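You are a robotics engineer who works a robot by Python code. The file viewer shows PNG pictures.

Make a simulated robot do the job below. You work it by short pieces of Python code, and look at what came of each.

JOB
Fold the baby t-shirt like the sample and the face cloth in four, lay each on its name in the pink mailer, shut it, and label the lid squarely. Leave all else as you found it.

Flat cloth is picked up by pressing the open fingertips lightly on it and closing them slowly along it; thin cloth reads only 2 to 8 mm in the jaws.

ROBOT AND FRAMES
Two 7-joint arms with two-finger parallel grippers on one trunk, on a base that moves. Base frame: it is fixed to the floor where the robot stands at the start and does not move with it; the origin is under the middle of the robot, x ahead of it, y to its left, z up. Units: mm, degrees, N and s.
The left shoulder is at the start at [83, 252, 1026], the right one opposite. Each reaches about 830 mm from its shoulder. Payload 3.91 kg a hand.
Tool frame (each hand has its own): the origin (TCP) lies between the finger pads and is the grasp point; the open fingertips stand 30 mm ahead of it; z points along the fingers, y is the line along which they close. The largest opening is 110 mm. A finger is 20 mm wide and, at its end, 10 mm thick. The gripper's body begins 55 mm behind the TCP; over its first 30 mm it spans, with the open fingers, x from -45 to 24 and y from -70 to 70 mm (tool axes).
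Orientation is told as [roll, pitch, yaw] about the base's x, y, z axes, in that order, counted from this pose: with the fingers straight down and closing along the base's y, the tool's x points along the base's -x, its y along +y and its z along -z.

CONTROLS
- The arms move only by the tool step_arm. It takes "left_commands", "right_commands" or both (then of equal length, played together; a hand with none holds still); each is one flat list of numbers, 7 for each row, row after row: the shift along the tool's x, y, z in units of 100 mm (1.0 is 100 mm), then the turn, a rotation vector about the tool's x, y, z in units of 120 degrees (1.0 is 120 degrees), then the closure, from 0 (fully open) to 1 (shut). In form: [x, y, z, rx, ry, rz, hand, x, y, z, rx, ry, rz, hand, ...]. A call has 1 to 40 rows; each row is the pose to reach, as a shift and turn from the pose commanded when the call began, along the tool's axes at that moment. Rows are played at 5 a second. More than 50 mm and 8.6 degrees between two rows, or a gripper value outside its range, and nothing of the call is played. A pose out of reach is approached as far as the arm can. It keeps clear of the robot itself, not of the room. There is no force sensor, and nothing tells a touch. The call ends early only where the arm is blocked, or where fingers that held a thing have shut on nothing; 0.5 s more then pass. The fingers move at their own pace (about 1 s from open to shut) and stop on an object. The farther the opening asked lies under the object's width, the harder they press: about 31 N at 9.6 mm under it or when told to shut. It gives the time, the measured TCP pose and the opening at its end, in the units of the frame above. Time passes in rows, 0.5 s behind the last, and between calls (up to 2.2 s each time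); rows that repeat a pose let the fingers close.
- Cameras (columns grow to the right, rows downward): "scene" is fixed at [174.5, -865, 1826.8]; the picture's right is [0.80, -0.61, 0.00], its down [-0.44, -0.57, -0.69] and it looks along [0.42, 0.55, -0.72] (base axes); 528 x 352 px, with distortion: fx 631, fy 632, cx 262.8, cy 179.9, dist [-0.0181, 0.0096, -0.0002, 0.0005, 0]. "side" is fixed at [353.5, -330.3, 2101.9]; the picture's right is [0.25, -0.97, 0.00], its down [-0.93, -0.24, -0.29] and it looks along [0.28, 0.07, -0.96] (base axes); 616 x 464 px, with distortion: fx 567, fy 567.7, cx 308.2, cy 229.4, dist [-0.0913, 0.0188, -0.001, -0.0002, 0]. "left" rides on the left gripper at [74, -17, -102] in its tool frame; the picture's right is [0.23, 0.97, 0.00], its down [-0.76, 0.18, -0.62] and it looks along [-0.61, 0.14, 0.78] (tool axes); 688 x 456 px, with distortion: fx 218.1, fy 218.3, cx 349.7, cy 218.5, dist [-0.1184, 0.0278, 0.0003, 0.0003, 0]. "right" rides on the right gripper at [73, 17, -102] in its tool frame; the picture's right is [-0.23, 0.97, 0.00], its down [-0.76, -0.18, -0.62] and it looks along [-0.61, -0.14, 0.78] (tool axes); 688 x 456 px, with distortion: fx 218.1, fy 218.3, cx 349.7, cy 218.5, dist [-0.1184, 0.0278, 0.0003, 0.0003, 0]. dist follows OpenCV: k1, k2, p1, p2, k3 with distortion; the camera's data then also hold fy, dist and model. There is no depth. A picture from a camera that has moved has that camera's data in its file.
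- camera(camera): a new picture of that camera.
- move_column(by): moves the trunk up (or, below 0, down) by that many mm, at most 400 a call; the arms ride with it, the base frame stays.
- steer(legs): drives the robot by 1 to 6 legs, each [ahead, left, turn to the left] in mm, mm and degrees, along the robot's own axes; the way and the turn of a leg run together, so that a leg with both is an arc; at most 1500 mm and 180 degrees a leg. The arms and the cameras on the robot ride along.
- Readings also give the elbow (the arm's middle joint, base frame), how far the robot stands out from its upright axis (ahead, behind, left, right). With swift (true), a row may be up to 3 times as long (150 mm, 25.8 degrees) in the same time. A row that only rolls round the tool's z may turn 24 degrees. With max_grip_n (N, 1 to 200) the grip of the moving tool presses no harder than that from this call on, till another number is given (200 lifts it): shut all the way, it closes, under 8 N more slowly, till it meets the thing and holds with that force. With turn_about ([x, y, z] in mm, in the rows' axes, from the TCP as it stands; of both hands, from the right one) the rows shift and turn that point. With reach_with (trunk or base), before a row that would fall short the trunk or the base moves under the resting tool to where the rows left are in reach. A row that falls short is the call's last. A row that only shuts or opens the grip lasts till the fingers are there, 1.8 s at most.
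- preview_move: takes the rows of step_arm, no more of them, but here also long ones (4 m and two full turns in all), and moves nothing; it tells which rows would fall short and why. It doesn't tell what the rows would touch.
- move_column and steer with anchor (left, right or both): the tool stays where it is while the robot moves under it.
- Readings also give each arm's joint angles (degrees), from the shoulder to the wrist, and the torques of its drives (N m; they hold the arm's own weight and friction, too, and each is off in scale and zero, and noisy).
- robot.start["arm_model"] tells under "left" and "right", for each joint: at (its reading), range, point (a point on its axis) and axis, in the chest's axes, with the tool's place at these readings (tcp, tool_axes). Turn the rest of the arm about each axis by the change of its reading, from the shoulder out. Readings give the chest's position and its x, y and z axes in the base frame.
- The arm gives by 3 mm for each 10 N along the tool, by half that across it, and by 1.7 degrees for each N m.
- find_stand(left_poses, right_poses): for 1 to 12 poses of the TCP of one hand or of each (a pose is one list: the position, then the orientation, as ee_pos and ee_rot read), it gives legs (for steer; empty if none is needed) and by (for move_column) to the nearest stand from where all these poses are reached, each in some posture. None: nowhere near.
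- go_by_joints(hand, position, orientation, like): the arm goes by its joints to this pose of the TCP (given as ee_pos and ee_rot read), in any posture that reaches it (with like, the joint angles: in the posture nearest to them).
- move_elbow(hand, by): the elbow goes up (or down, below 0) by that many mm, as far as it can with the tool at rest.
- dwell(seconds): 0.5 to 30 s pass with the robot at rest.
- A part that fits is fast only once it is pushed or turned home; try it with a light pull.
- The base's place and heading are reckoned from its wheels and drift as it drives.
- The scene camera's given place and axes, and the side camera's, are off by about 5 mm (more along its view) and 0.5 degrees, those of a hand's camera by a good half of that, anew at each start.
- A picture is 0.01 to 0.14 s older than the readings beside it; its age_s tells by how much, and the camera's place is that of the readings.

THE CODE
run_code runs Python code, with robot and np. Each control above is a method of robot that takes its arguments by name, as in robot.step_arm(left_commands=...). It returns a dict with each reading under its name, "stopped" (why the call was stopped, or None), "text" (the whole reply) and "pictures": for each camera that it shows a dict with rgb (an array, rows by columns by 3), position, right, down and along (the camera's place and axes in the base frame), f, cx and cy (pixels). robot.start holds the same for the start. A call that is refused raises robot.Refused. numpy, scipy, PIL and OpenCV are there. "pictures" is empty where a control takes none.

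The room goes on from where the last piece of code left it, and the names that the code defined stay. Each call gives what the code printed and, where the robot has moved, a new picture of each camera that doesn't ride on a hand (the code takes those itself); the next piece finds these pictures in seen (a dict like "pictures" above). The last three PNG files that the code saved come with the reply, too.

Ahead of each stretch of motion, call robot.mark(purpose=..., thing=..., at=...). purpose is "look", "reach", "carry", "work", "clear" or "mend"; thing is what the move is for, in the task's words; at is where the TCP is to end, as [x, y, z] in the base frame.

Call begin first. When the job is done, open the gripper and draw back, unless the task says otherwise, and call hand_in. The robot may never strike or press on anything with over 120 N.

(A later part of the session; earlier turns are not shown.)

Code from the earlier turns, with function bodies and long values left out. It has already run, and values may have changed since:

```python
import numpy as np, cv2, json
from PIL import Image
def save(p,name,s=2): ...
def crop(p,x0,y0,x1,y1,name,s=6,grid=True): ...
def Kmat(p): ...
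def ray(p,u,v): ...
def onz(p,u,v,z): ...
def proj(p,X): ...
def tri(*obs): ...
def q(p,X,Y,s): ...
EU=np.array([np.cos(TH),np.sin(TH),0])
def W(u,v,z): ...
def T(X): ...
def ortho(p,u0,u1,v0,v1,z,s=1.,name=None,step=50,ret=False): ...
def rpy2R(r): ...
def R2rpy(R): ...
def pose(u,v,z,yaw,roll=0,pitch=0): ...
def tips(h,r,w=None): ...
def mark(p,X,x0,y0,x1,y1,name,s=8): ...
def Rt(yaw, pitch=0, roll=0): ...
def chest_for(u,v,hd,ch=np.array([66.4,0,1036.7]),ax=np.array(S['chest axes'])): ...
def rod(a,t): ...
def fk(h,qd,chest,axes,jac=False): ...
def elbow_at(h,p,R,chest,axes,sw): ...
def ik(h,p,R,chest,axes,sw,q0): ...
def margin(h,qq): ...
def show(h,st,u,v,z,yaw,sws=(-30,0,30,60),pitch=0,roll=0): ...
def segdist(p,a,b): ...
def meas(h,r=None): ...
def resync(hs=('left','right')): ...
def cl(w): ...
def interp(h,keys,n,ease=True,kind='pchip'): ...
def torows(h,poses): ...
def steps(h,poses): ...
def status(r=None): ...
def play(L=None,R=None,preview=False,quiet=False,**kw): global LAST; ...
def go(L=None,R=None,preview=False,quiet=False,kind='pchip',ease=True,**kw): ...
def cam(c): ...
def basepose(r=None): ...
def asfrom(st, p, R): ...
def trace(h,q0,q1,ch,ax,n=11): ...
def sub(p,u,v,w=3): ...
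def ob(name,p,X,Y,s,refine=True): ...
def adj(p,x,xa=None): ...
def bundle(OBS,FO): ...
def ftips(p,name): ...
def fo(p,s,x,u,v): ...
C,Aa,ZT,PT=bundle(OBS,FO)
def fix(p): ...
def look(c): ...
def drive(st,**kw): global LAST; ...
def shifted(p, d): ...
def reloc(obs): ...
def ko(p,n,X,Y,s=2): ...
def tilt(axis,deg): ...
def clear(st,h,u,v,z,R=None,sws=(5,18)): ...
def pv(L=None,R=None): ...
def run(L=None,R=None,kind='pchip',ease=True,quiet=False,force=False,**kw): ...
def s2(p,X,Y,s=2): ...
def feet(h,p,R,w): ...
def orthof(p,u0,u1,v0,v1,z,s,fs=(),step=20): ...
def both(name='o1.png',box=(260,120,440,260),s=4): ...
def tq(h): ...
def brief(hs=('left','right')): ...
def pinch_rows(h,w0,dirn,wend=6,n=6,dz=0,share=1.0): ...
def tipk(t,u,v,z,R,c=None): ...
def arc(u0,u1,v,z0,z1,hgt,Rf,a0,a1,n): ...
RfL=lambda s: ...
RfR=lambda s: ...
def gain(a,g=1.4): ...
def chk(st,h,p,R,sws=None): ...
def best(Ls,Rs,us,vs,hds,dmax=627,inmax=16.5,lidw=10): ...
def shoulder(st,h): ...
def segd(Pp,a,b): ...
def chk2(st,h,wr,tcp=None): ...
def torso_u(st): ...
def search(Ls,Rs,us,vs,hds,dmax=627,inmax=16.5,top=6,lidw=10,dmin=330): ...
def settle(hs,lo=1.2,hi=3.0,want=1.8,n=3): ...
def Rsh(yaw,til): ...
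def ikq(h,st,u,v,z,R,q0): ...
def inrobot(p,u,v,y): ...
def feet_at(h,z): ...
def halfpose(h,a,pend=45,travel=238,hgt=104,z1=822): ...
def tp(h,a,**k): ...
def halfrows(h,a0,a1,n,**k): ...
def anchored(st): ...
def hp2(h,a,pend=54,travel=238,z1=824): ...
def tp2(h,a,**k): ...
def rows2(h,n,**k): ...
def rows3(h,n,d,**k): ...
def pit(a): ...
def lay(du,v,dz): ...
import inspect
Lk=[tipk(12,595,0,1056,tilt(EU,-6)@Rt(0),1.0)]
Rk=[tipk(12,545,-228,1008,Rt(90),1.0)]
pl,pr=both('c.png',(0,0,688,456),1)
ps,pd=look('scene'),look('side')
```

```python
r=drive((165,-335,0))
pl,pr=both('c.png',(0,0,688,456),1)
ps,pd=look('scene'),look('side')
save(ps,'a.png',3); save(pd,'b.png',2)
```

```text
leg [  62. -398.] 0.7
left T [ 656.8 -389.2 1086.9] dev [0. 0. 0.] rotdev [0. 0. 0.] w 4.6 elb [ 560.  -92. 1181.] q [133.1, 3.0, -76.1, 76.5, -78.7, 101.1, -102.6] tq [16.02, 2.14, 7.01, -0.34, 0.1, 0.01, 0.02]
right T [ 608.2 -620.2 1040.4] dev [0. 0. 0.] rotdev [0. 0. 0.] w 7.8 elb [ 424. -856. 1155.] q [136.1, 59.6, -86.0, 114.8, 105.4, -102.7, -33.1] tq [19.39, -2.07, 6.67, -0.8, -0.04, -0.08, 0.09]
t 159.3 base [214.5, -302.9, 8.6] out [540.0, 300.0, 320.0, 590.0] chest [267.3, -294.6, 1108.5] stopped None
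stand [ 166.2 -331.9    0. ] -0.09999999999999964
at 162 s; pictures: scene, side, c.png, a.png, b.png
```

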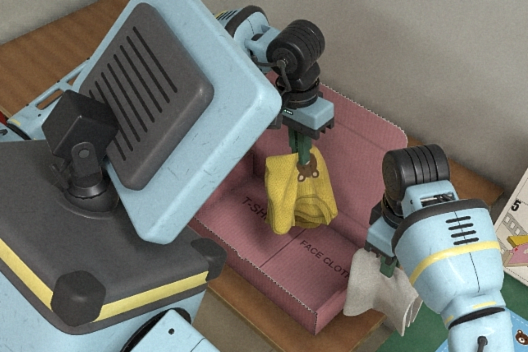

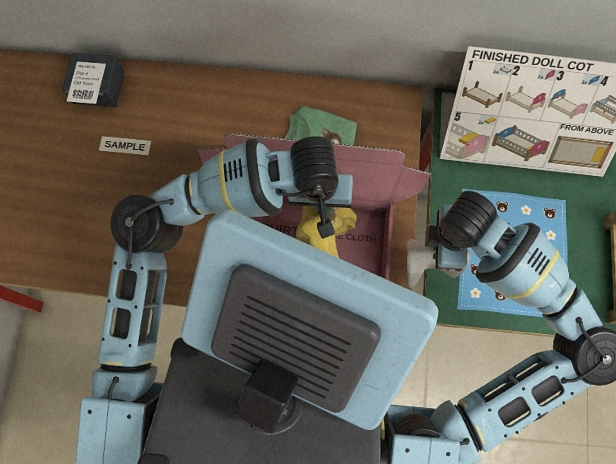

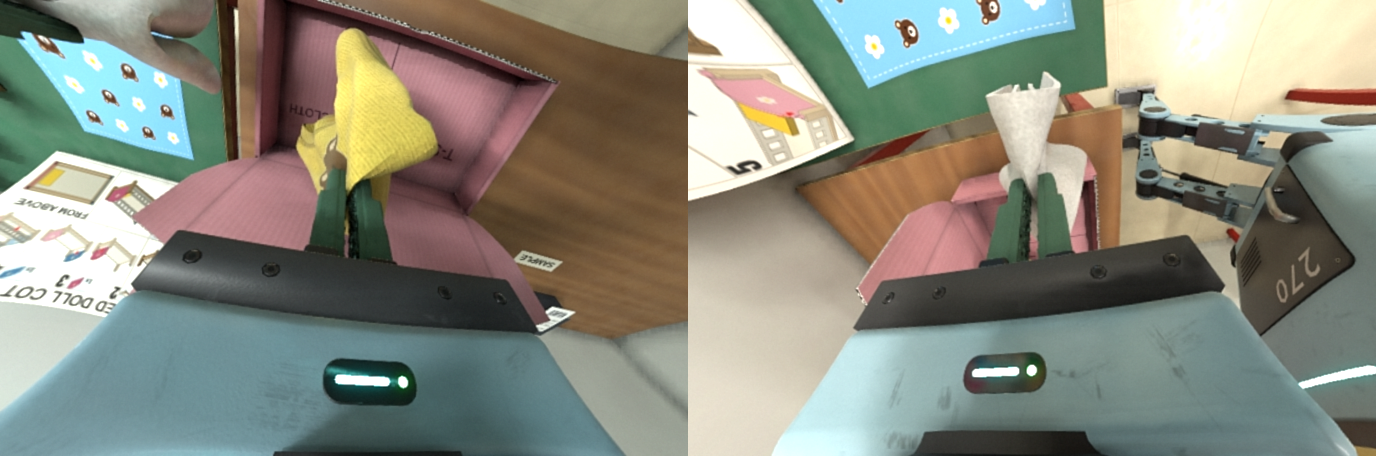

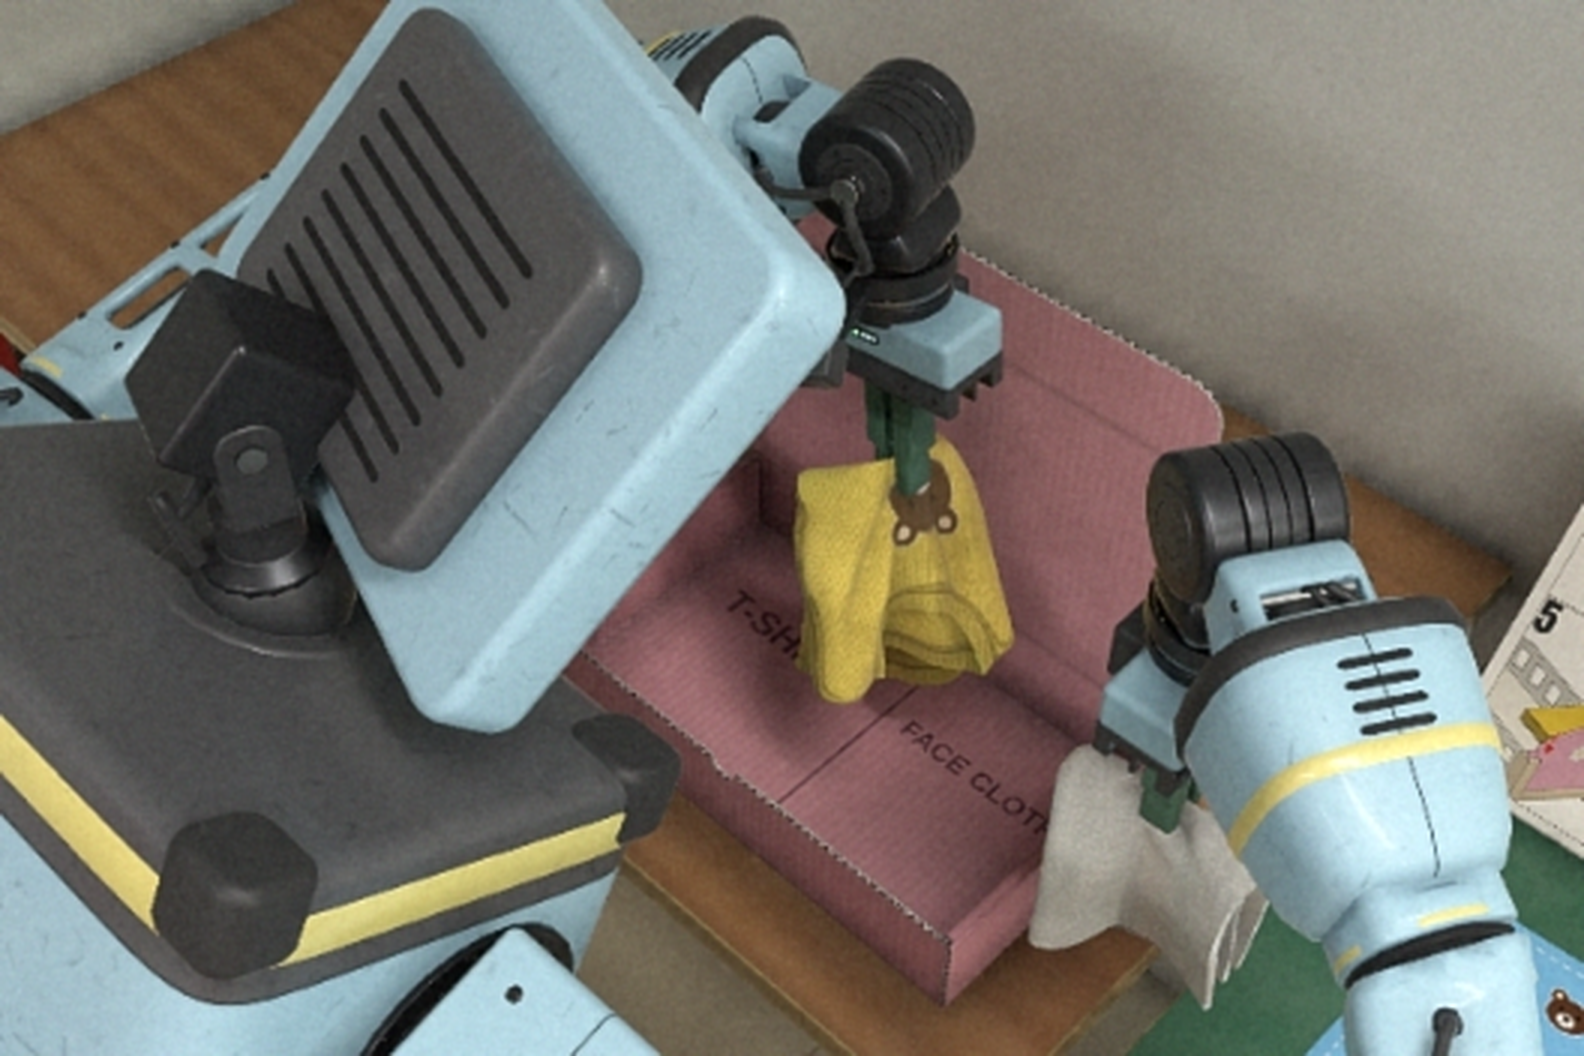

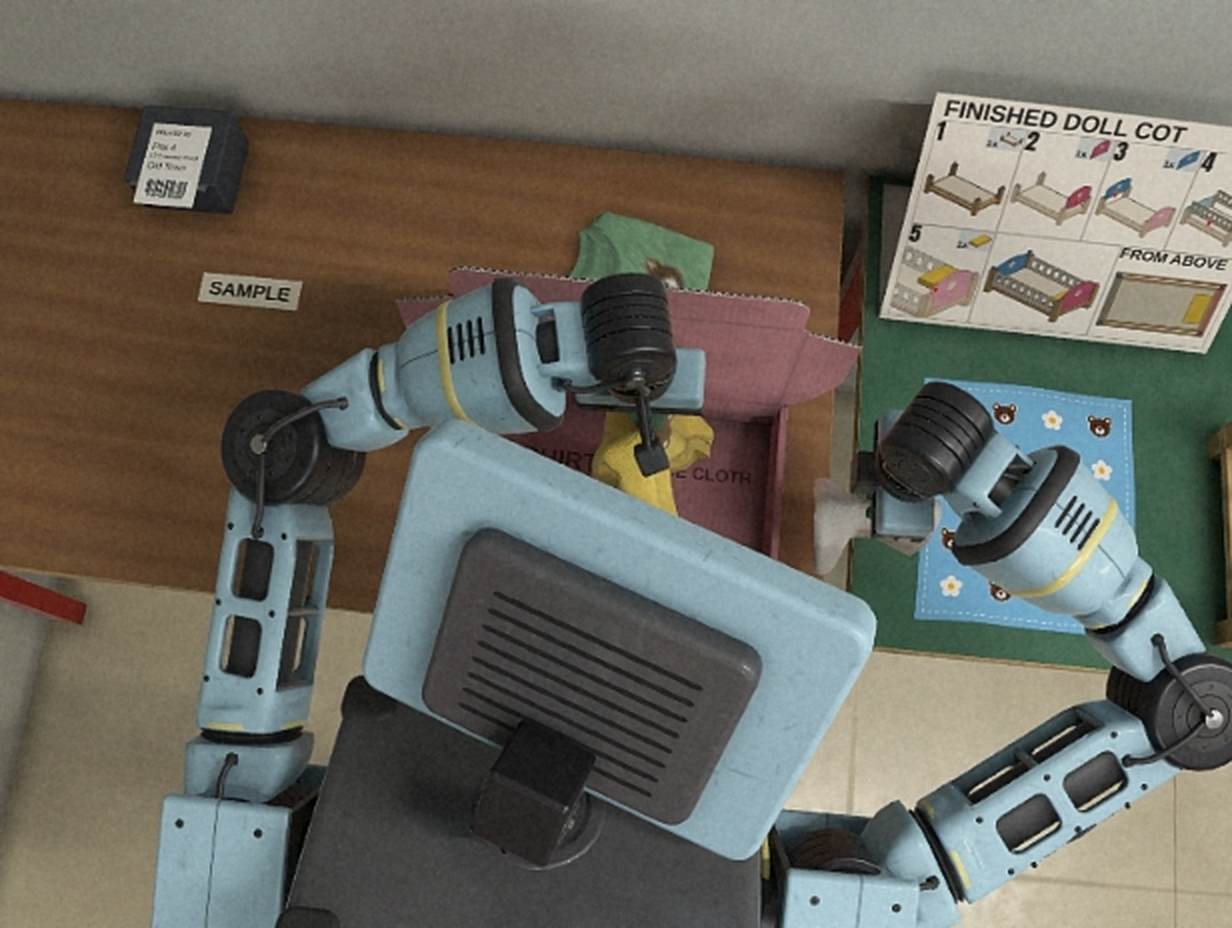

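```python
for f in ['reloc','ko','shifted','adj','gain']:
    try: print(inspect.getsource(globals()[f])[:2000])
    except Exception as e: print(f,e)
print({k:T(v) for k,v in PT.items()})
def overlay(p,name,s=2,g=1.5,pts=None):
    a=cv2.resize(np.clip(p['rgb'].astype(float)*g,0,255).astype(np.uint8),None,fx=s,fy=s,interpolation=cv2.INTER_CUBIC)
    for k,X in (pts or PT).items():
        if (np.array(X)-p['position'])@p['along']>10:
            u,v=proj(p,X)[0]
            if 0<u<p['rgb'].shape[1] and 0<v<p['rgb'].shape[0]:
                c=(int((u+.5)*s),int((v+.5)*s)); cv2.drawMarker(a,c,(0,255,0),cv2.MARKER_CROSS,10,1); cv2.putText(a,k,(c[0]+4,c[1]-4),0,0.4,(0,255,0),1)
    Image.fromarray(a).save(name)
overlay(pl,'a.png'); overlay(pr,'b.png'); crop(ps,250,135,350,245,'c.png',8)
```

```text
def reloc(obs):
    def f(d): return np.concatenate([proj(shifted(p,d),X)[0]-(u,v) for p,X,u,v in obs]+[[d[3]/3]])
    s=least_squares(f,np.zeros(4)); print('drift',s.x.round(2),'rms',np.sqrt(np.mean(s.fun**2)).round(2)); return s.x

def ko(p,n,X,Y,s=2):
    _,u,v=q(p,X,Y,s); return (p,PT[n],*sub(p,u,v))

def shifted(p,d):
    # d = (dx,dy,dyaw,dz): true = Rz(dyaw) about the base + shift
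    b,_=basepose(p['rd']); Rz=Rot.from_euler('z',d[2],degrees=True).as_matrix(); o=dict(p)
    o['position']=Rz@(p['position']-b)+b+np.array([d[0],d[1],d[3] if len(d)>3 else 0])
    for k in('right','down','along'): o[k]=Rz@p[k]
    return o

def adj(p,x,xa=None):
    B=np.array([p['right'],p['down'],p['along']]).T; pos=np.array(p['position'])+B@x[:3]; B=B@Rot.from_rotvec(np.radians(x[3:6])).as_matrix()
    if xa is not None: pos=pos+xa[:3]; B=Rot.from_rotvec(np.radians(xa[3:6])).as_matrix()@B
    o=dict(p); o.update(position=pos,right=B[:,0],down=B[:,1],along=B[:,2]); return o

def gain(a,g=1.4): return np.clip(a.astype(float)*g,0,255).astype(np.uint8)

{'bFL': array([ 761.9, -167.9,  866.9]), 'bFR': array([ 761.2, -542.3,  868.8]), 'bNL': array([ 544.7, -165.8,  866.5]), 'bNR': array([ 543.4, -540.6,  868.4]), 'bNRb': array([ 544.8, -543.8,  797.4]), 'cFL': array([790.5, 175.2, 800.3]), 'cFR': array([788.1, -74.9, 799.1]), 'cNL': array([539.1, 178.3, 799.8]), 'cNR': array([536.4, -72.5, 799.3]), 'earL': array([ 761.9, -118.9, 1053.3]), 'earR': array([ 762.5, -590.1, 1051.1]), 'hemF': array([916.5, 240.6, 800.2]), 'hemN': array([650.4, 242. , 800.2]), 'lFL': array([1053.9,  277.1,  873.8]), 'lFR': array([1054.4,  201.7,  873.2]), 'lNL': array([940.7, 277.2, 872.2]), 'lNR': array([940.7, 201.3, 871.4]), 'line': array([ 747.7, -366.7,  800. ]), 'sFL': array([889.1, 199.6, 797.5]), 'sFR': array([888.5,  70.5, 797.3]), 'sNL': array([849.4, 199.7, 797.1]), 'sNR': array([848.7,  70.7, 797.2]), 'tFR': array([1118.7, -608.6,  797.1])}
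at 162 s; pictures: a.png, b.png, c.png
```

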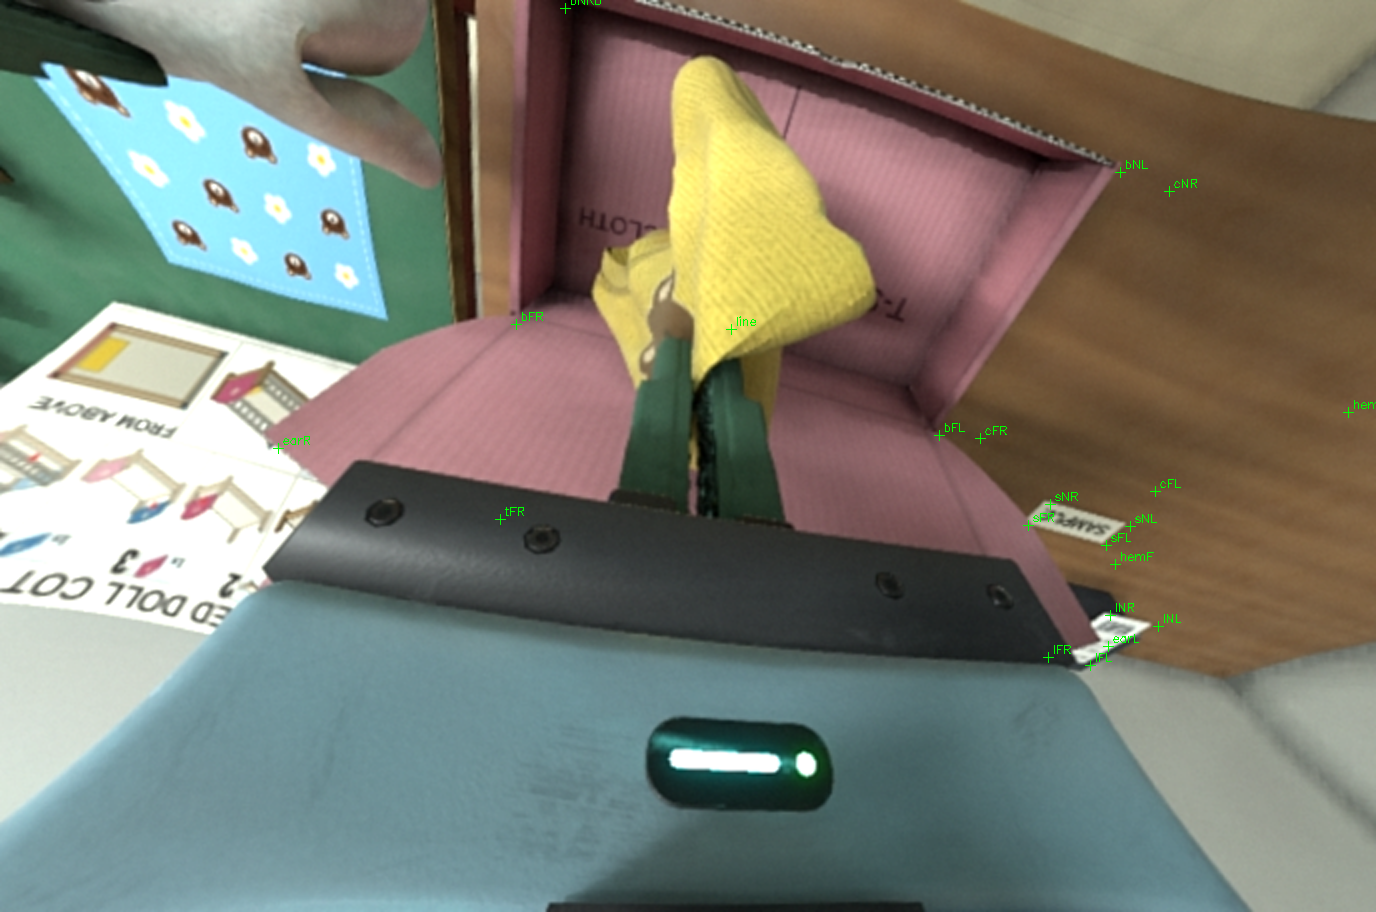

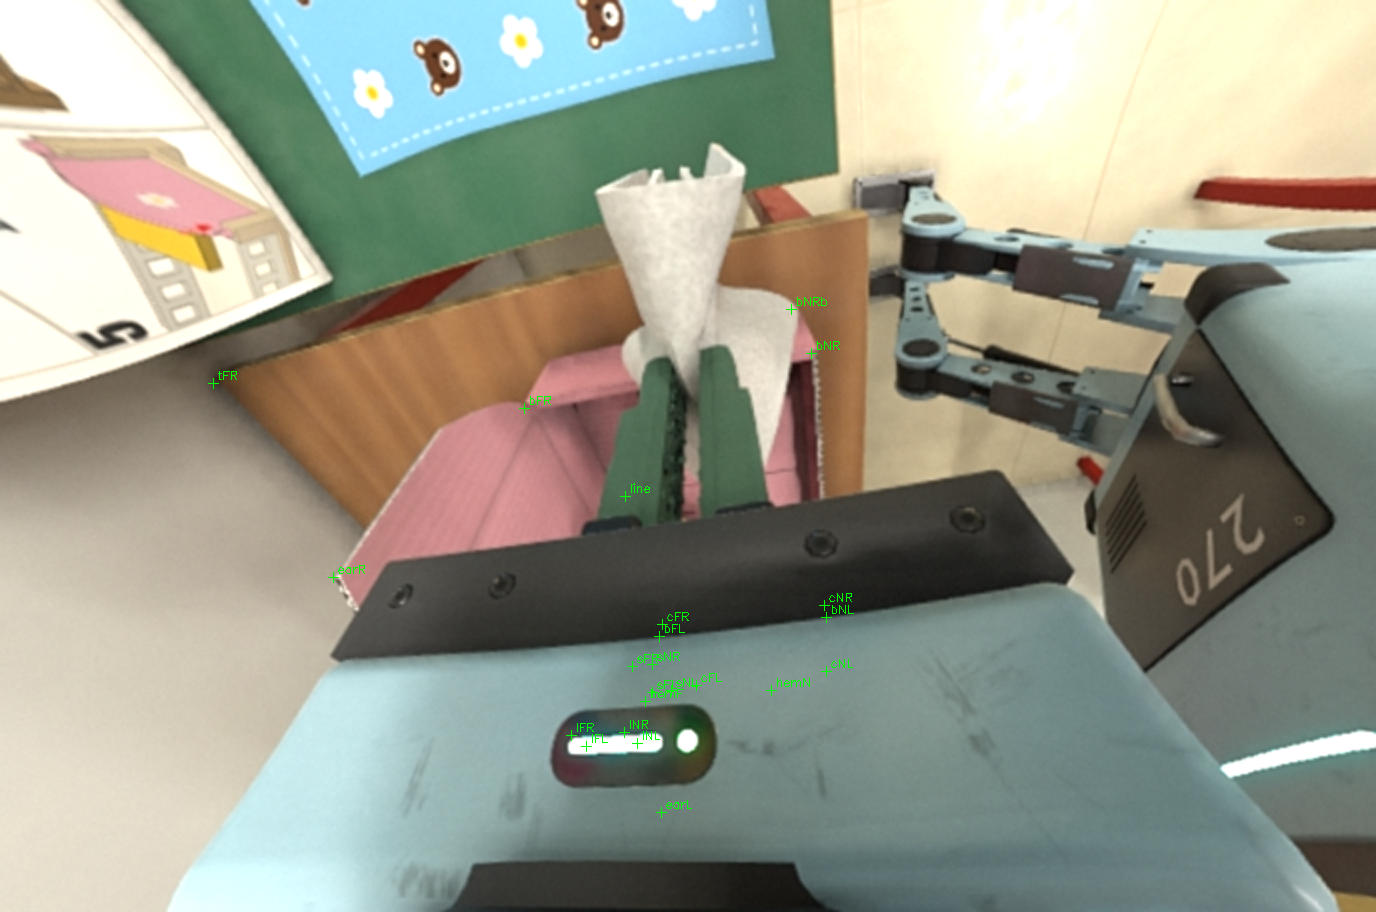

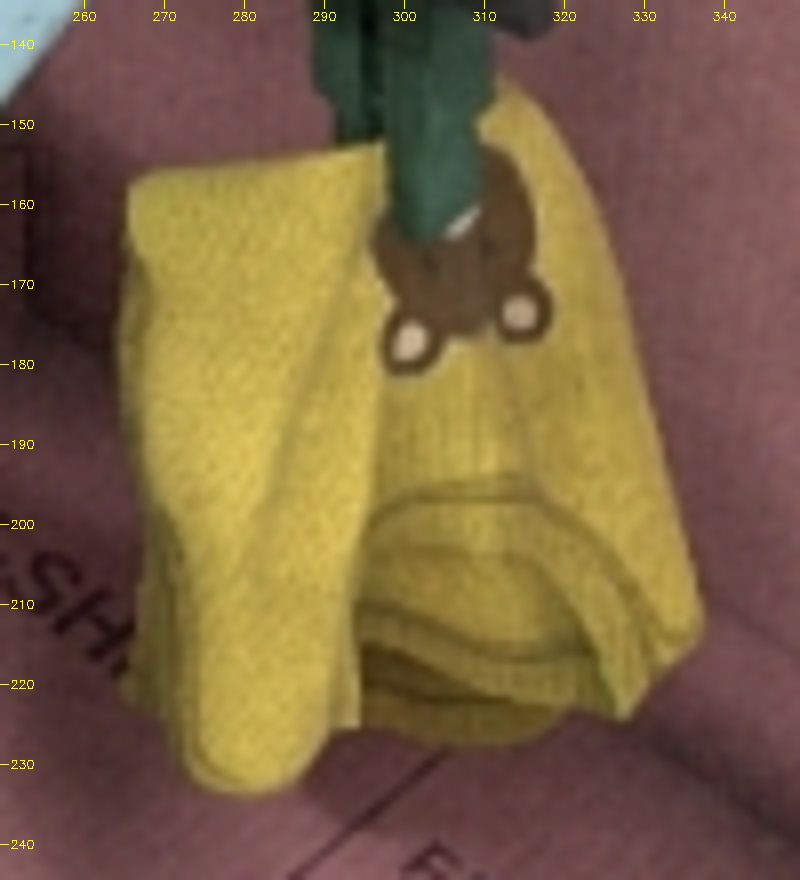

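```python
robot.mark(purpose='carry',thing='folded t-shirt onto T-SHIRT',at=[float(x) for x in W(660,-213,846)])
P=lambda a: tilt(EU,-a)@Rt(0)
K=[tipk(5,660,-398,945,P(6),1.0),tipk(7,660,-378,918,P(10)),tipk(10,660,-320,892,P(15)),tipk(13,660,-262,856,P(15)),tipk(17,660,-218,818,P(9))]
run(L=K)
pl=look('left'); ps=look('scene'); pd=look('side')
Image.fromarray(cv2.resize(gain(pl['rgb'],1.5),None,fx=2,fy=2,interpolation=cv2.INTER_CUBIC)).save('a.png'); crop(ps,170,130,350,300,'b.png',6)
```

```text
left T [ 660.4 -214.2  848.1] dev [ 0.4 -0.9  0.5] rotdev [ 0.1 -0.1  0.1] w 4.6 elb [ 519.   90. 1046.] q [108.9, 35.7, -86.8, 104.3, -96.2, 80.8, -111.8] tq [14.41, 0.61, 7.07, 1.15, 0.14, 0.22, 0.0]
right T [ 608.5 -621.1 1040. ] dev [ 0.3 -0.9 -0.4] rotdev [0. 0. 0.] w 7.8 elb [ 424. -856. 1155.] q [136.1, 59.6, -86.0, 114.8, 105.3, -102.6, -33.1] tq [19.49, -2.12, 6.4, -1.32, 0.04, -0.05, 0.09]
t 165.8 base [214.6, -303.1, 8.6] out [540.0, 300.0, 490.0, 590.0] chest [267.4, -295.2, 1109.1] stopped None
at 166 s; pictures: scene, side, a.png, b.png
```

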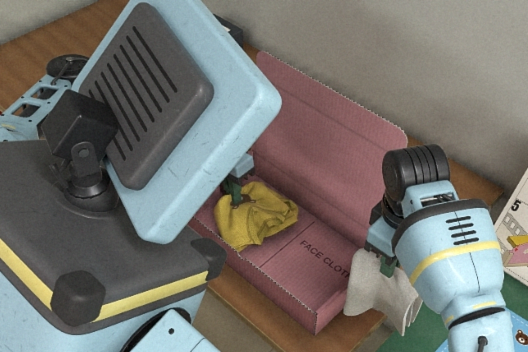

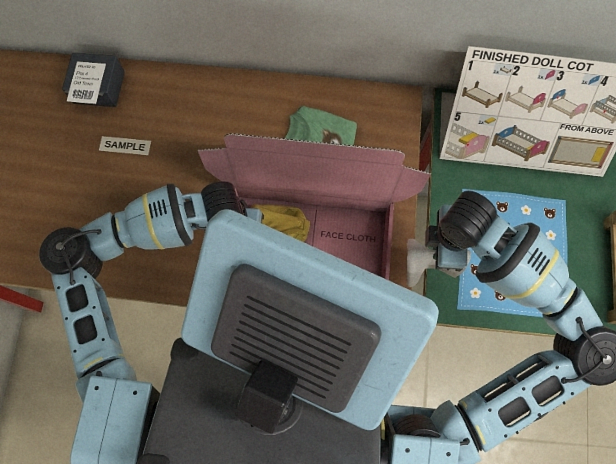

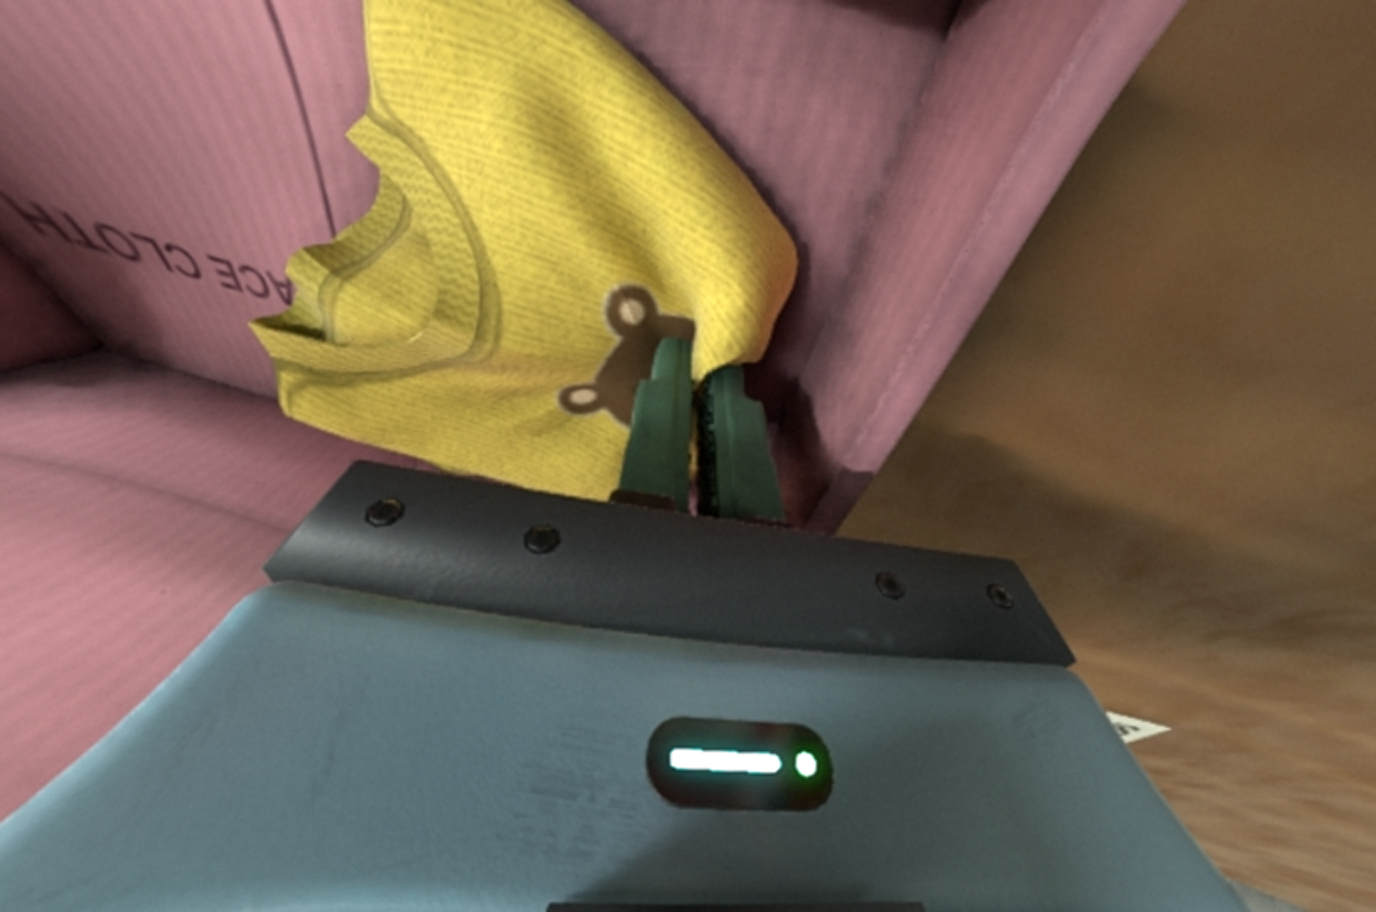

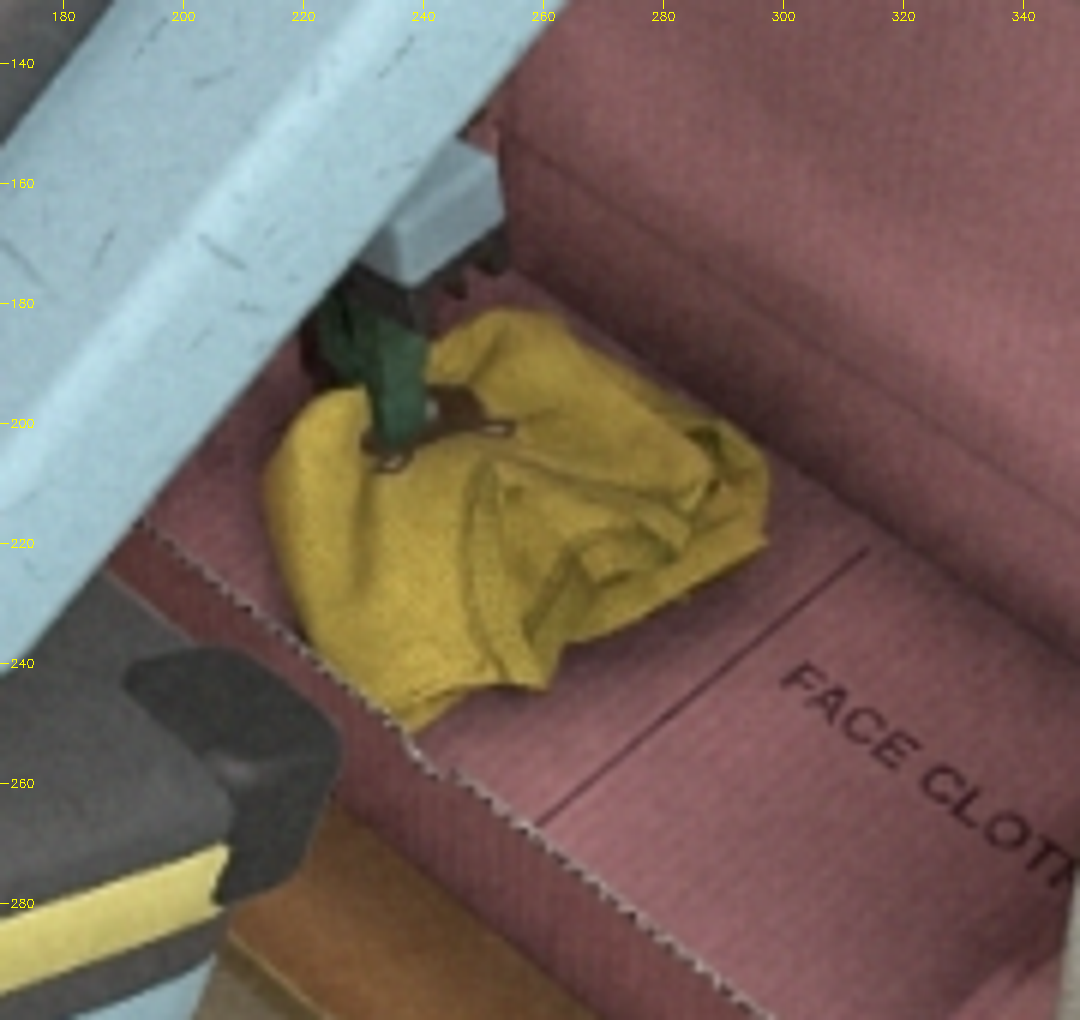

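```python
robot.mark(purpose='clear',thing='folded t-shirt',at=[float(x) for x in W(660,-235,930)])
K=[tipk(2,660,-216,811,P(6),1.0),tipk(3,660,-216,811,P(5),cl(20)),tipk(5,660,-216,812,P(5),cl(20)),tipk(8,660,-216,855,P(3),cl(20)),tipk(11,660,-235,900,P(0),cl(20))]
run(L=K)
pl=look('left'); ps=look('scene'); pd=look('side')
Image.fromarray(cv2.resize(gain(pl['rgb'],1.5),None,fx=2,fy=2,interpolation=cv2.INTER_CUBIC)).save('a.png'); crop(ps,170,130,350,300,'b.png',6)
a=np.hstack([gain(ortho(p,530,780,-400,-150,815,2.5,ret=True,step=20),1.4) for p in(pl,ps)]); Image.fromarray(a).save('c.png')
```

```text
left T [ 659.4 -235.8  930.8] dev [-0.6 -0.8  0.8] rotdev [ 0.4  0.1 -0. ] w 19.4 elb [ 546.   49. 1099.] q [119.8, 27.9, -85.9, 101.7, -89.4, 94.3, -106.2] tq [15.06, 1.15, 7.77, -0.08, 0.13, 0.1, -0.03]
right T [ 608.5 -621.  1040.2] dev [ 0.3 -0.8 -0.2] rotdev [0. 0. 0.] w 7.8 elb [ 423. -856. 1154.] q [136.2, 59.5, -85.9, 114.8, 105.4, -102.8, -33.1] tq [19.34, -2.12, 6.57, -1.1, 0.0, 0.06, 0.19]
t 168.6 base [214.6, -303.1, 8.6] out [540.0, 300.0, 450.0, 590.0] chest [267.5, -295.3, 1107.6] stopped None
at 169 s; pictures: scene, side, a.png, b.png, c.png
```

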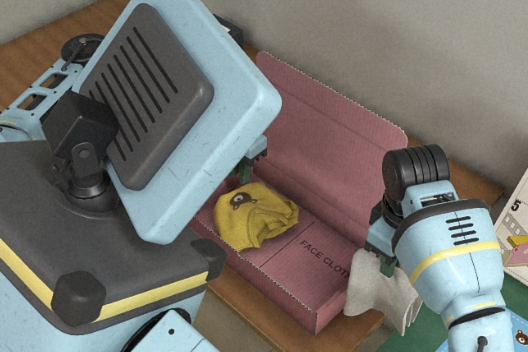

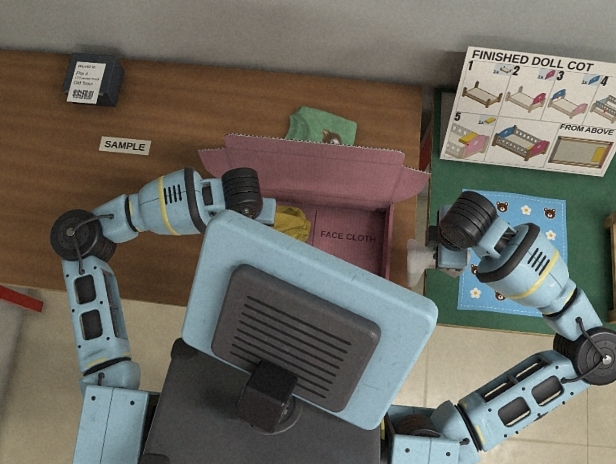

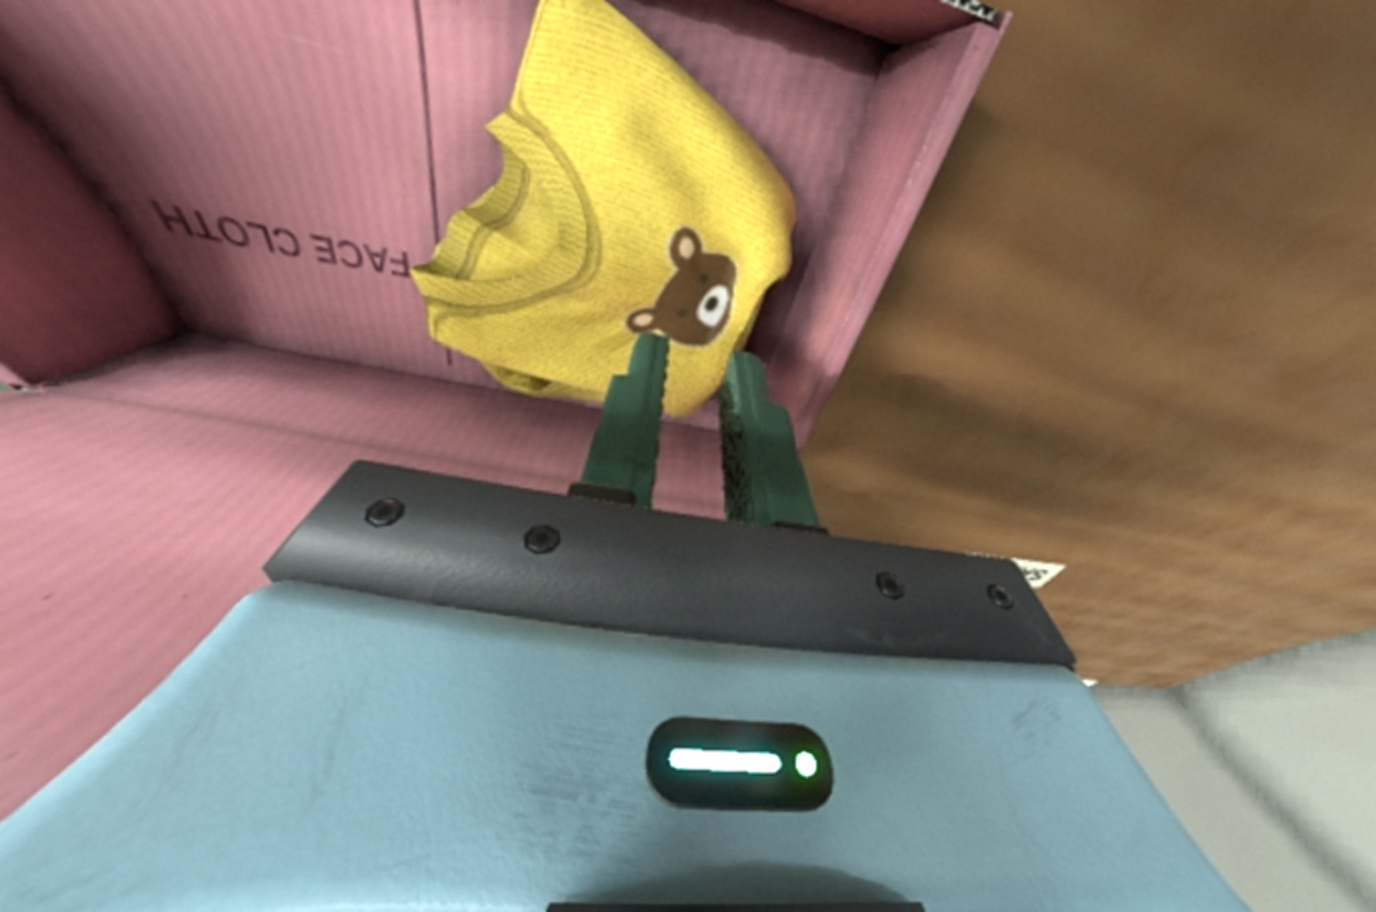

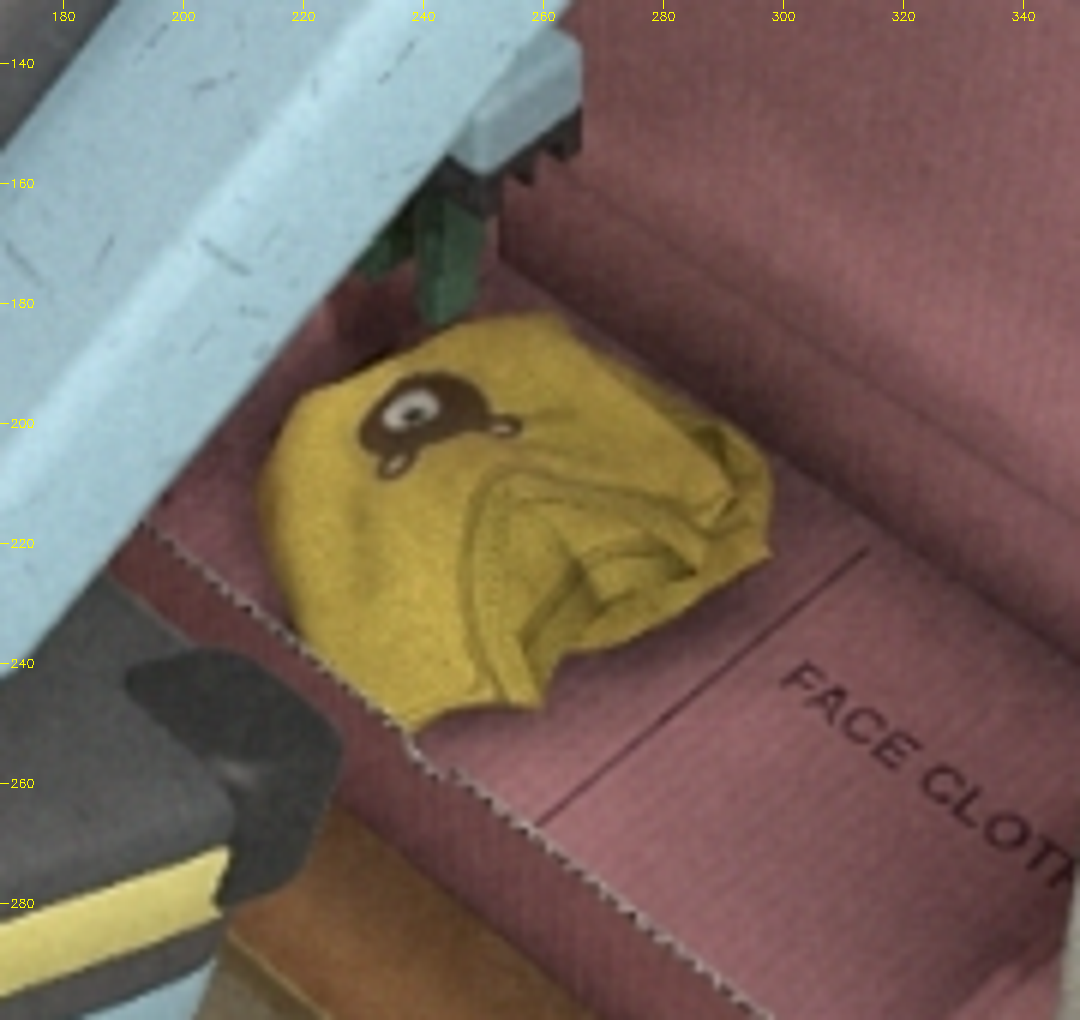

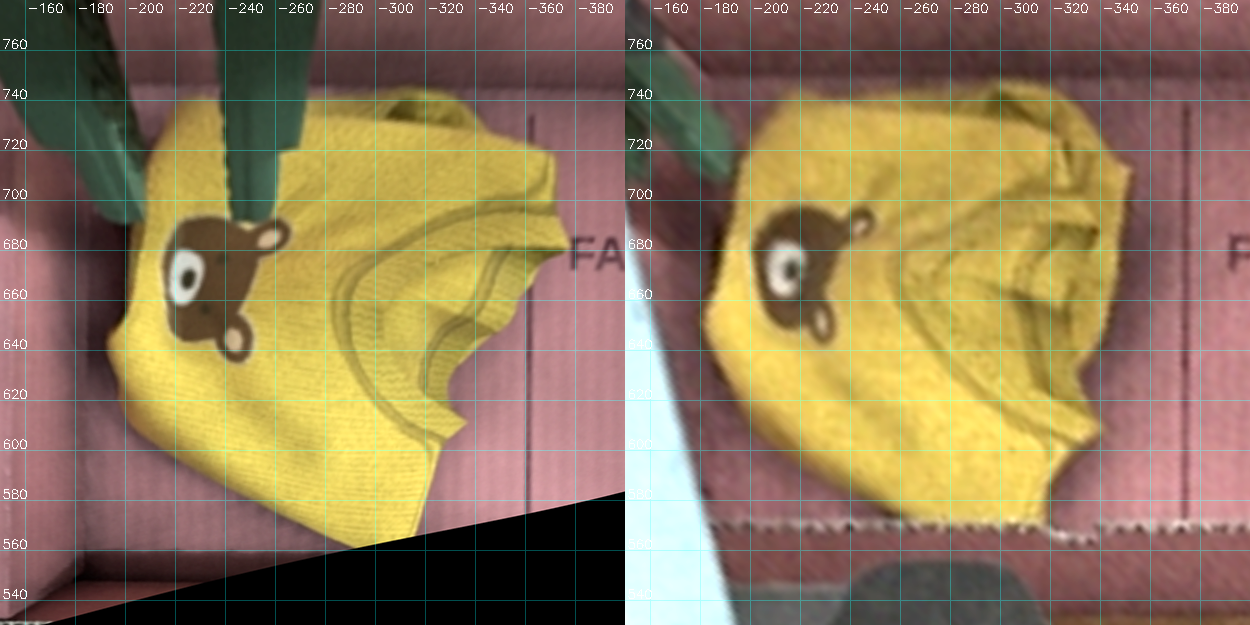

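```python
F={'colFar':[q(pl,412,270,2),(ps,286,224.5)],'shFar':[q(pl,432,338,2),(ps,291,211.5)],'colNear':[q(pl,487,126,2),(ps,259.5,247.5)],'seamNear':[q(pl,513,108,2),(ps,252,247)],
'earN':[q(pl,684,247,2),(ps,235.3,206.5)],'earF':[q(pl,641,319,2),(ps,254,200.3)],'nose':[q(pl,711,303,2),(ps,239,198.3)],'foldFar':[q(pl,680,414,2),(ps,261,182)],'cuff':[q(pl,535,385,2),(ps,287.5,203)],'neckV':[q(pl,598,245,2),(ps,252,209)],'foldN':[q(pl,788,270,2),(ps,220,195)]}
for n,o in F.items():
    X,e=tri(*o); print(n,T(X),e)
crop(pl,190,0,420,220,'a.png',5); crop(ps,205,170,305,260,'b.png',11); crop(pd,255,190,325,250,'c.png',12)
```

```text
colFar [ 667.4 -356.9  848.7] [0.9, 0.9]
shFar [ 693.3 -346.5  858.5] [1.1, 1.1]
colNear [ 611.6 -338.   809.5] [0.1, 0.1]
seamNear [ 602.3 -326.5  809.6] [0.6, 0.6]
earN [ 636.6 -244.7  840.9] [0.8, 0.8]
earF [ 675.8 -258.1  837.7] [1.4, 1.4]
nose [ 662.5 -227.4  831.8] [0.6, 0.6]
foldFar [ 728.4 -228.7  832.4] [1.1, 1.1]
cuff [ 727.2 -308.7  829.3] [0.3, 0.3]
neckV [ 644.5 -279.9  851.5] [3.8, 3.8]
foldN [ 635.6 -199.8  842.6] [0.7, 0.7]
at 169 s; pictures: a.png, b.png, c.png
```

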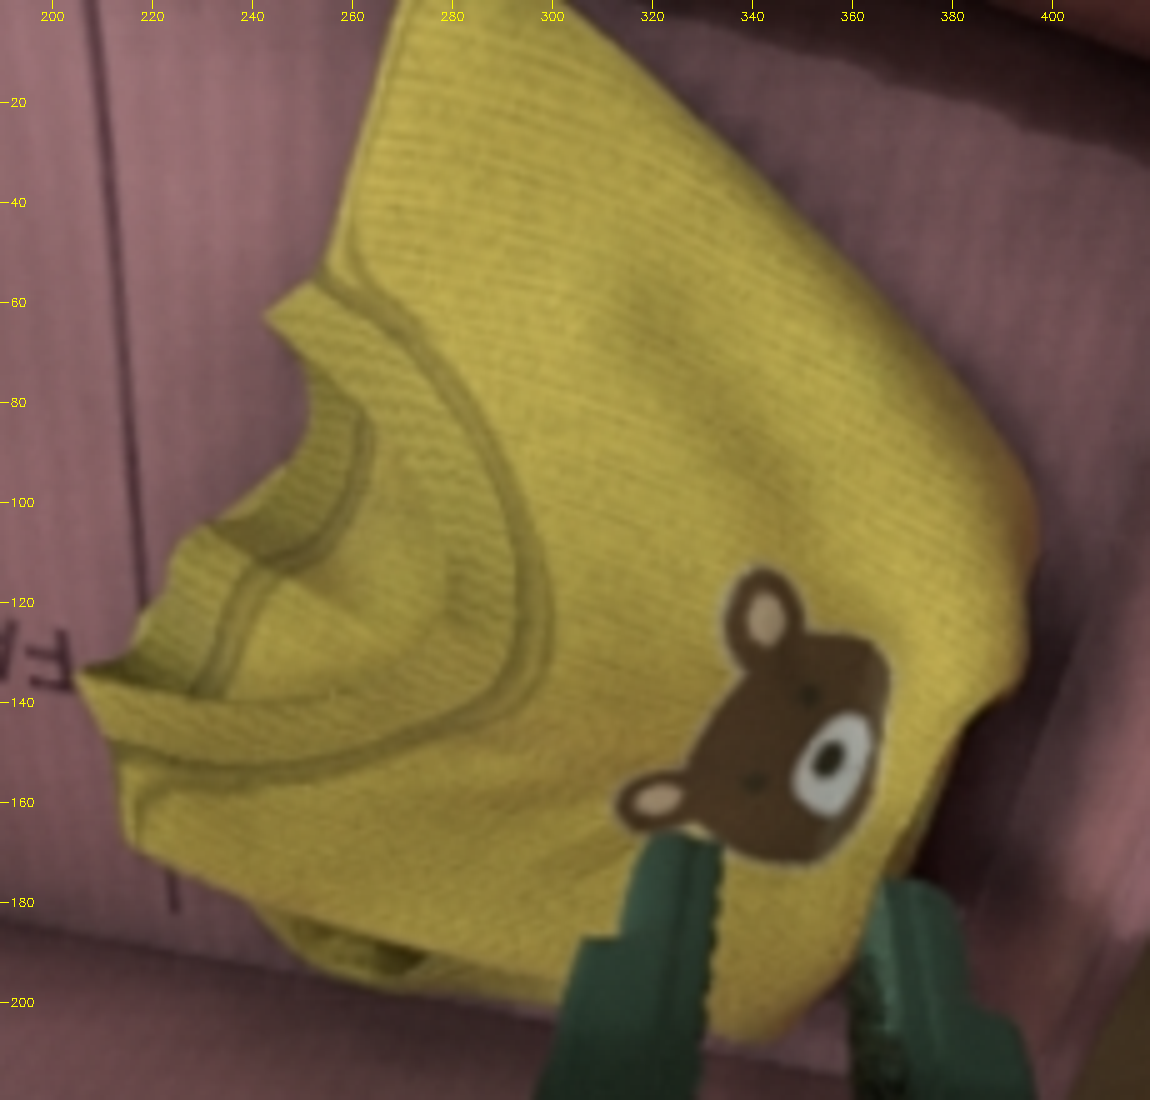

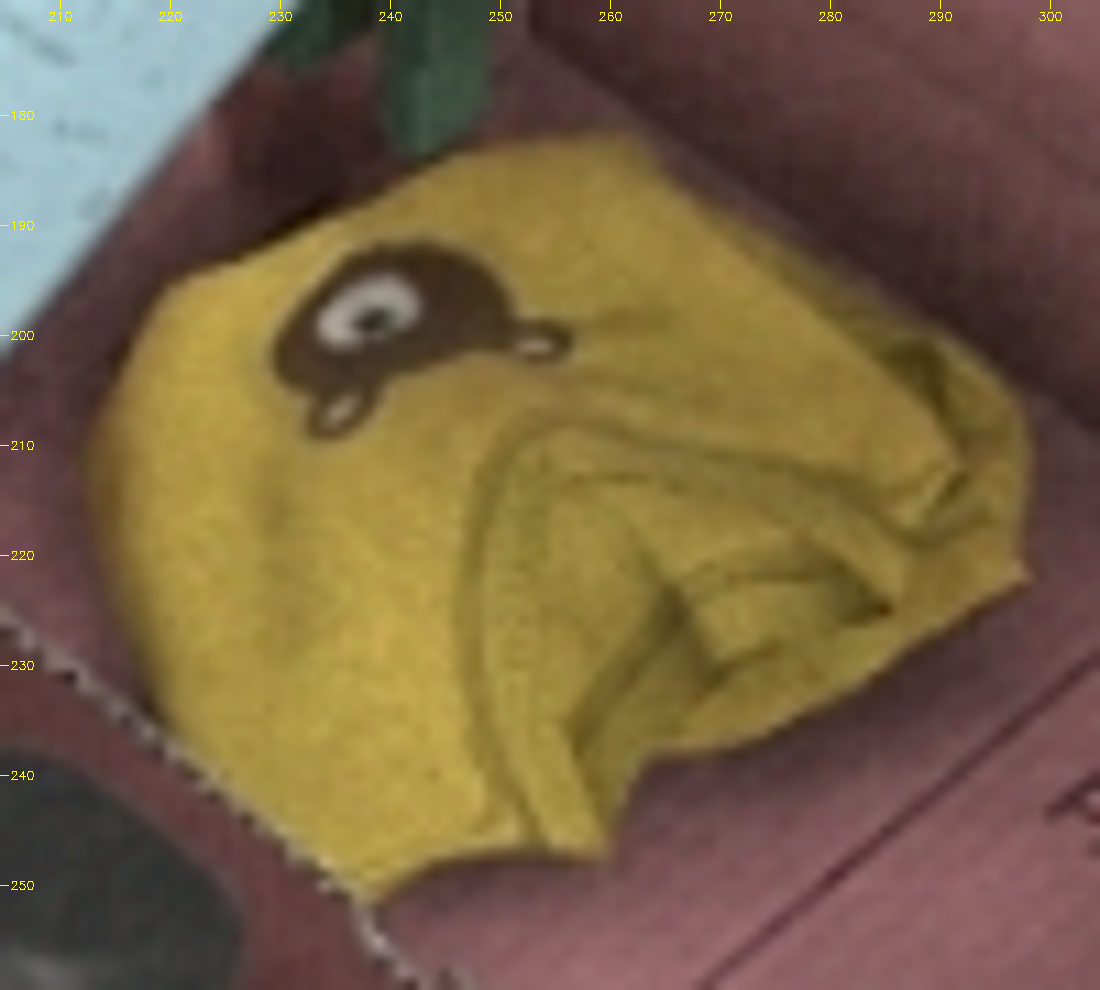

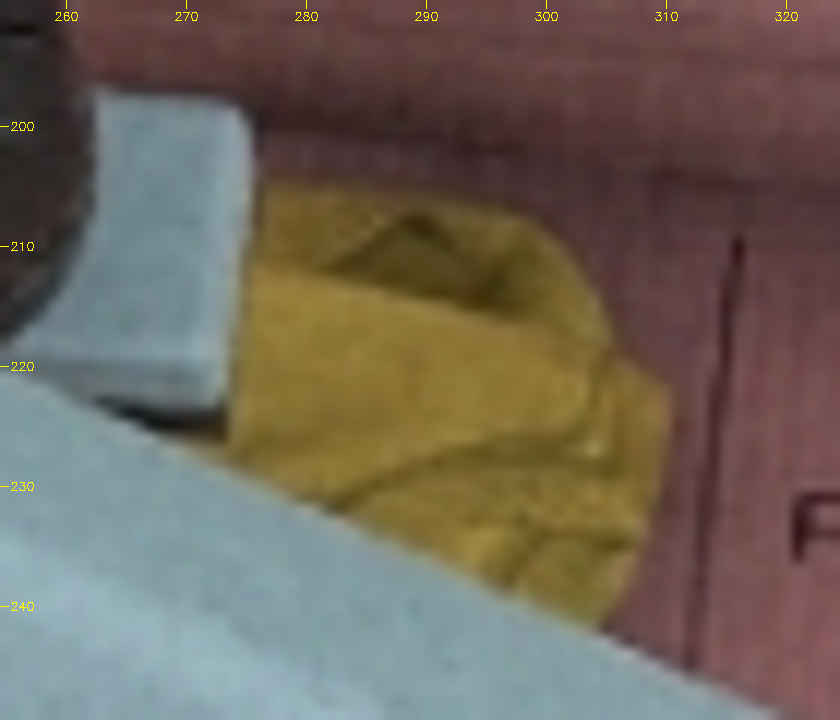

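```python
def avg(c,n=8):
    ps_=[look(c) for _ in range(n)]; p=dict(ps_[-1]); p['rgbf']=np.mean([x['rgb'].astype(float) for x in ps_],0); p['rgb']=p['rgbf'].round().astype(np.uint8); return p
def enh(p,x0,y0,x1,y1,name,s=10,k=1.2,gam=0.8,ret=False):
    a=p.get('rgbf',p['rgb'].astype(float))[y0:y1,x0:x1]
    a=cv2.resize(a,None,fx=s,fy=s,interpolation=cv2.INTER_LANCZOS4); b=cv2.GaussianBlur(a,(0,0),s*1.3); a=a+k*(a-b)
    lo,hi=np.percentile(a,0.5),np.percentile(a,99.8); a=(np.clip((a-lo)/(hi-lo),0,1)**gam*255).astype(np.uint8).copy()
    st=10 if x1-x0<=160 else 20
    for x in range((x0//st+1)*st,x1,st):
        X=int((x-x0+0.5)*s); cv2.line(a,(X,0),(X,8),(0,255,255),1); cv2.putText(a,str(x),(X-12,20),0,0.4,(0,255,255),1)
    for y in range((y0//st+1)*st,y1,st):
        Y=int((y-y0+0.5)*s); cv2.line(a,(0,Y),(8,Y),(0,255,255),1); cv2.putText(a,str(y),(10,Y+4),0,0.4,(0,255,255),1)
    if ret: return a
    Image.fromarray(a).save(name)
ps=avg('scene',10); pd=avg('side',10); pl=avg('left',5)
enh(ps,235,175,305,255,'a.png',13); enh(pd,265,195,320,250,'b.png',16); enh(pl,195,110,360,220,'c.png',7)
```

```text
at 169 s; pictures: a.png, b.png, c.png
```

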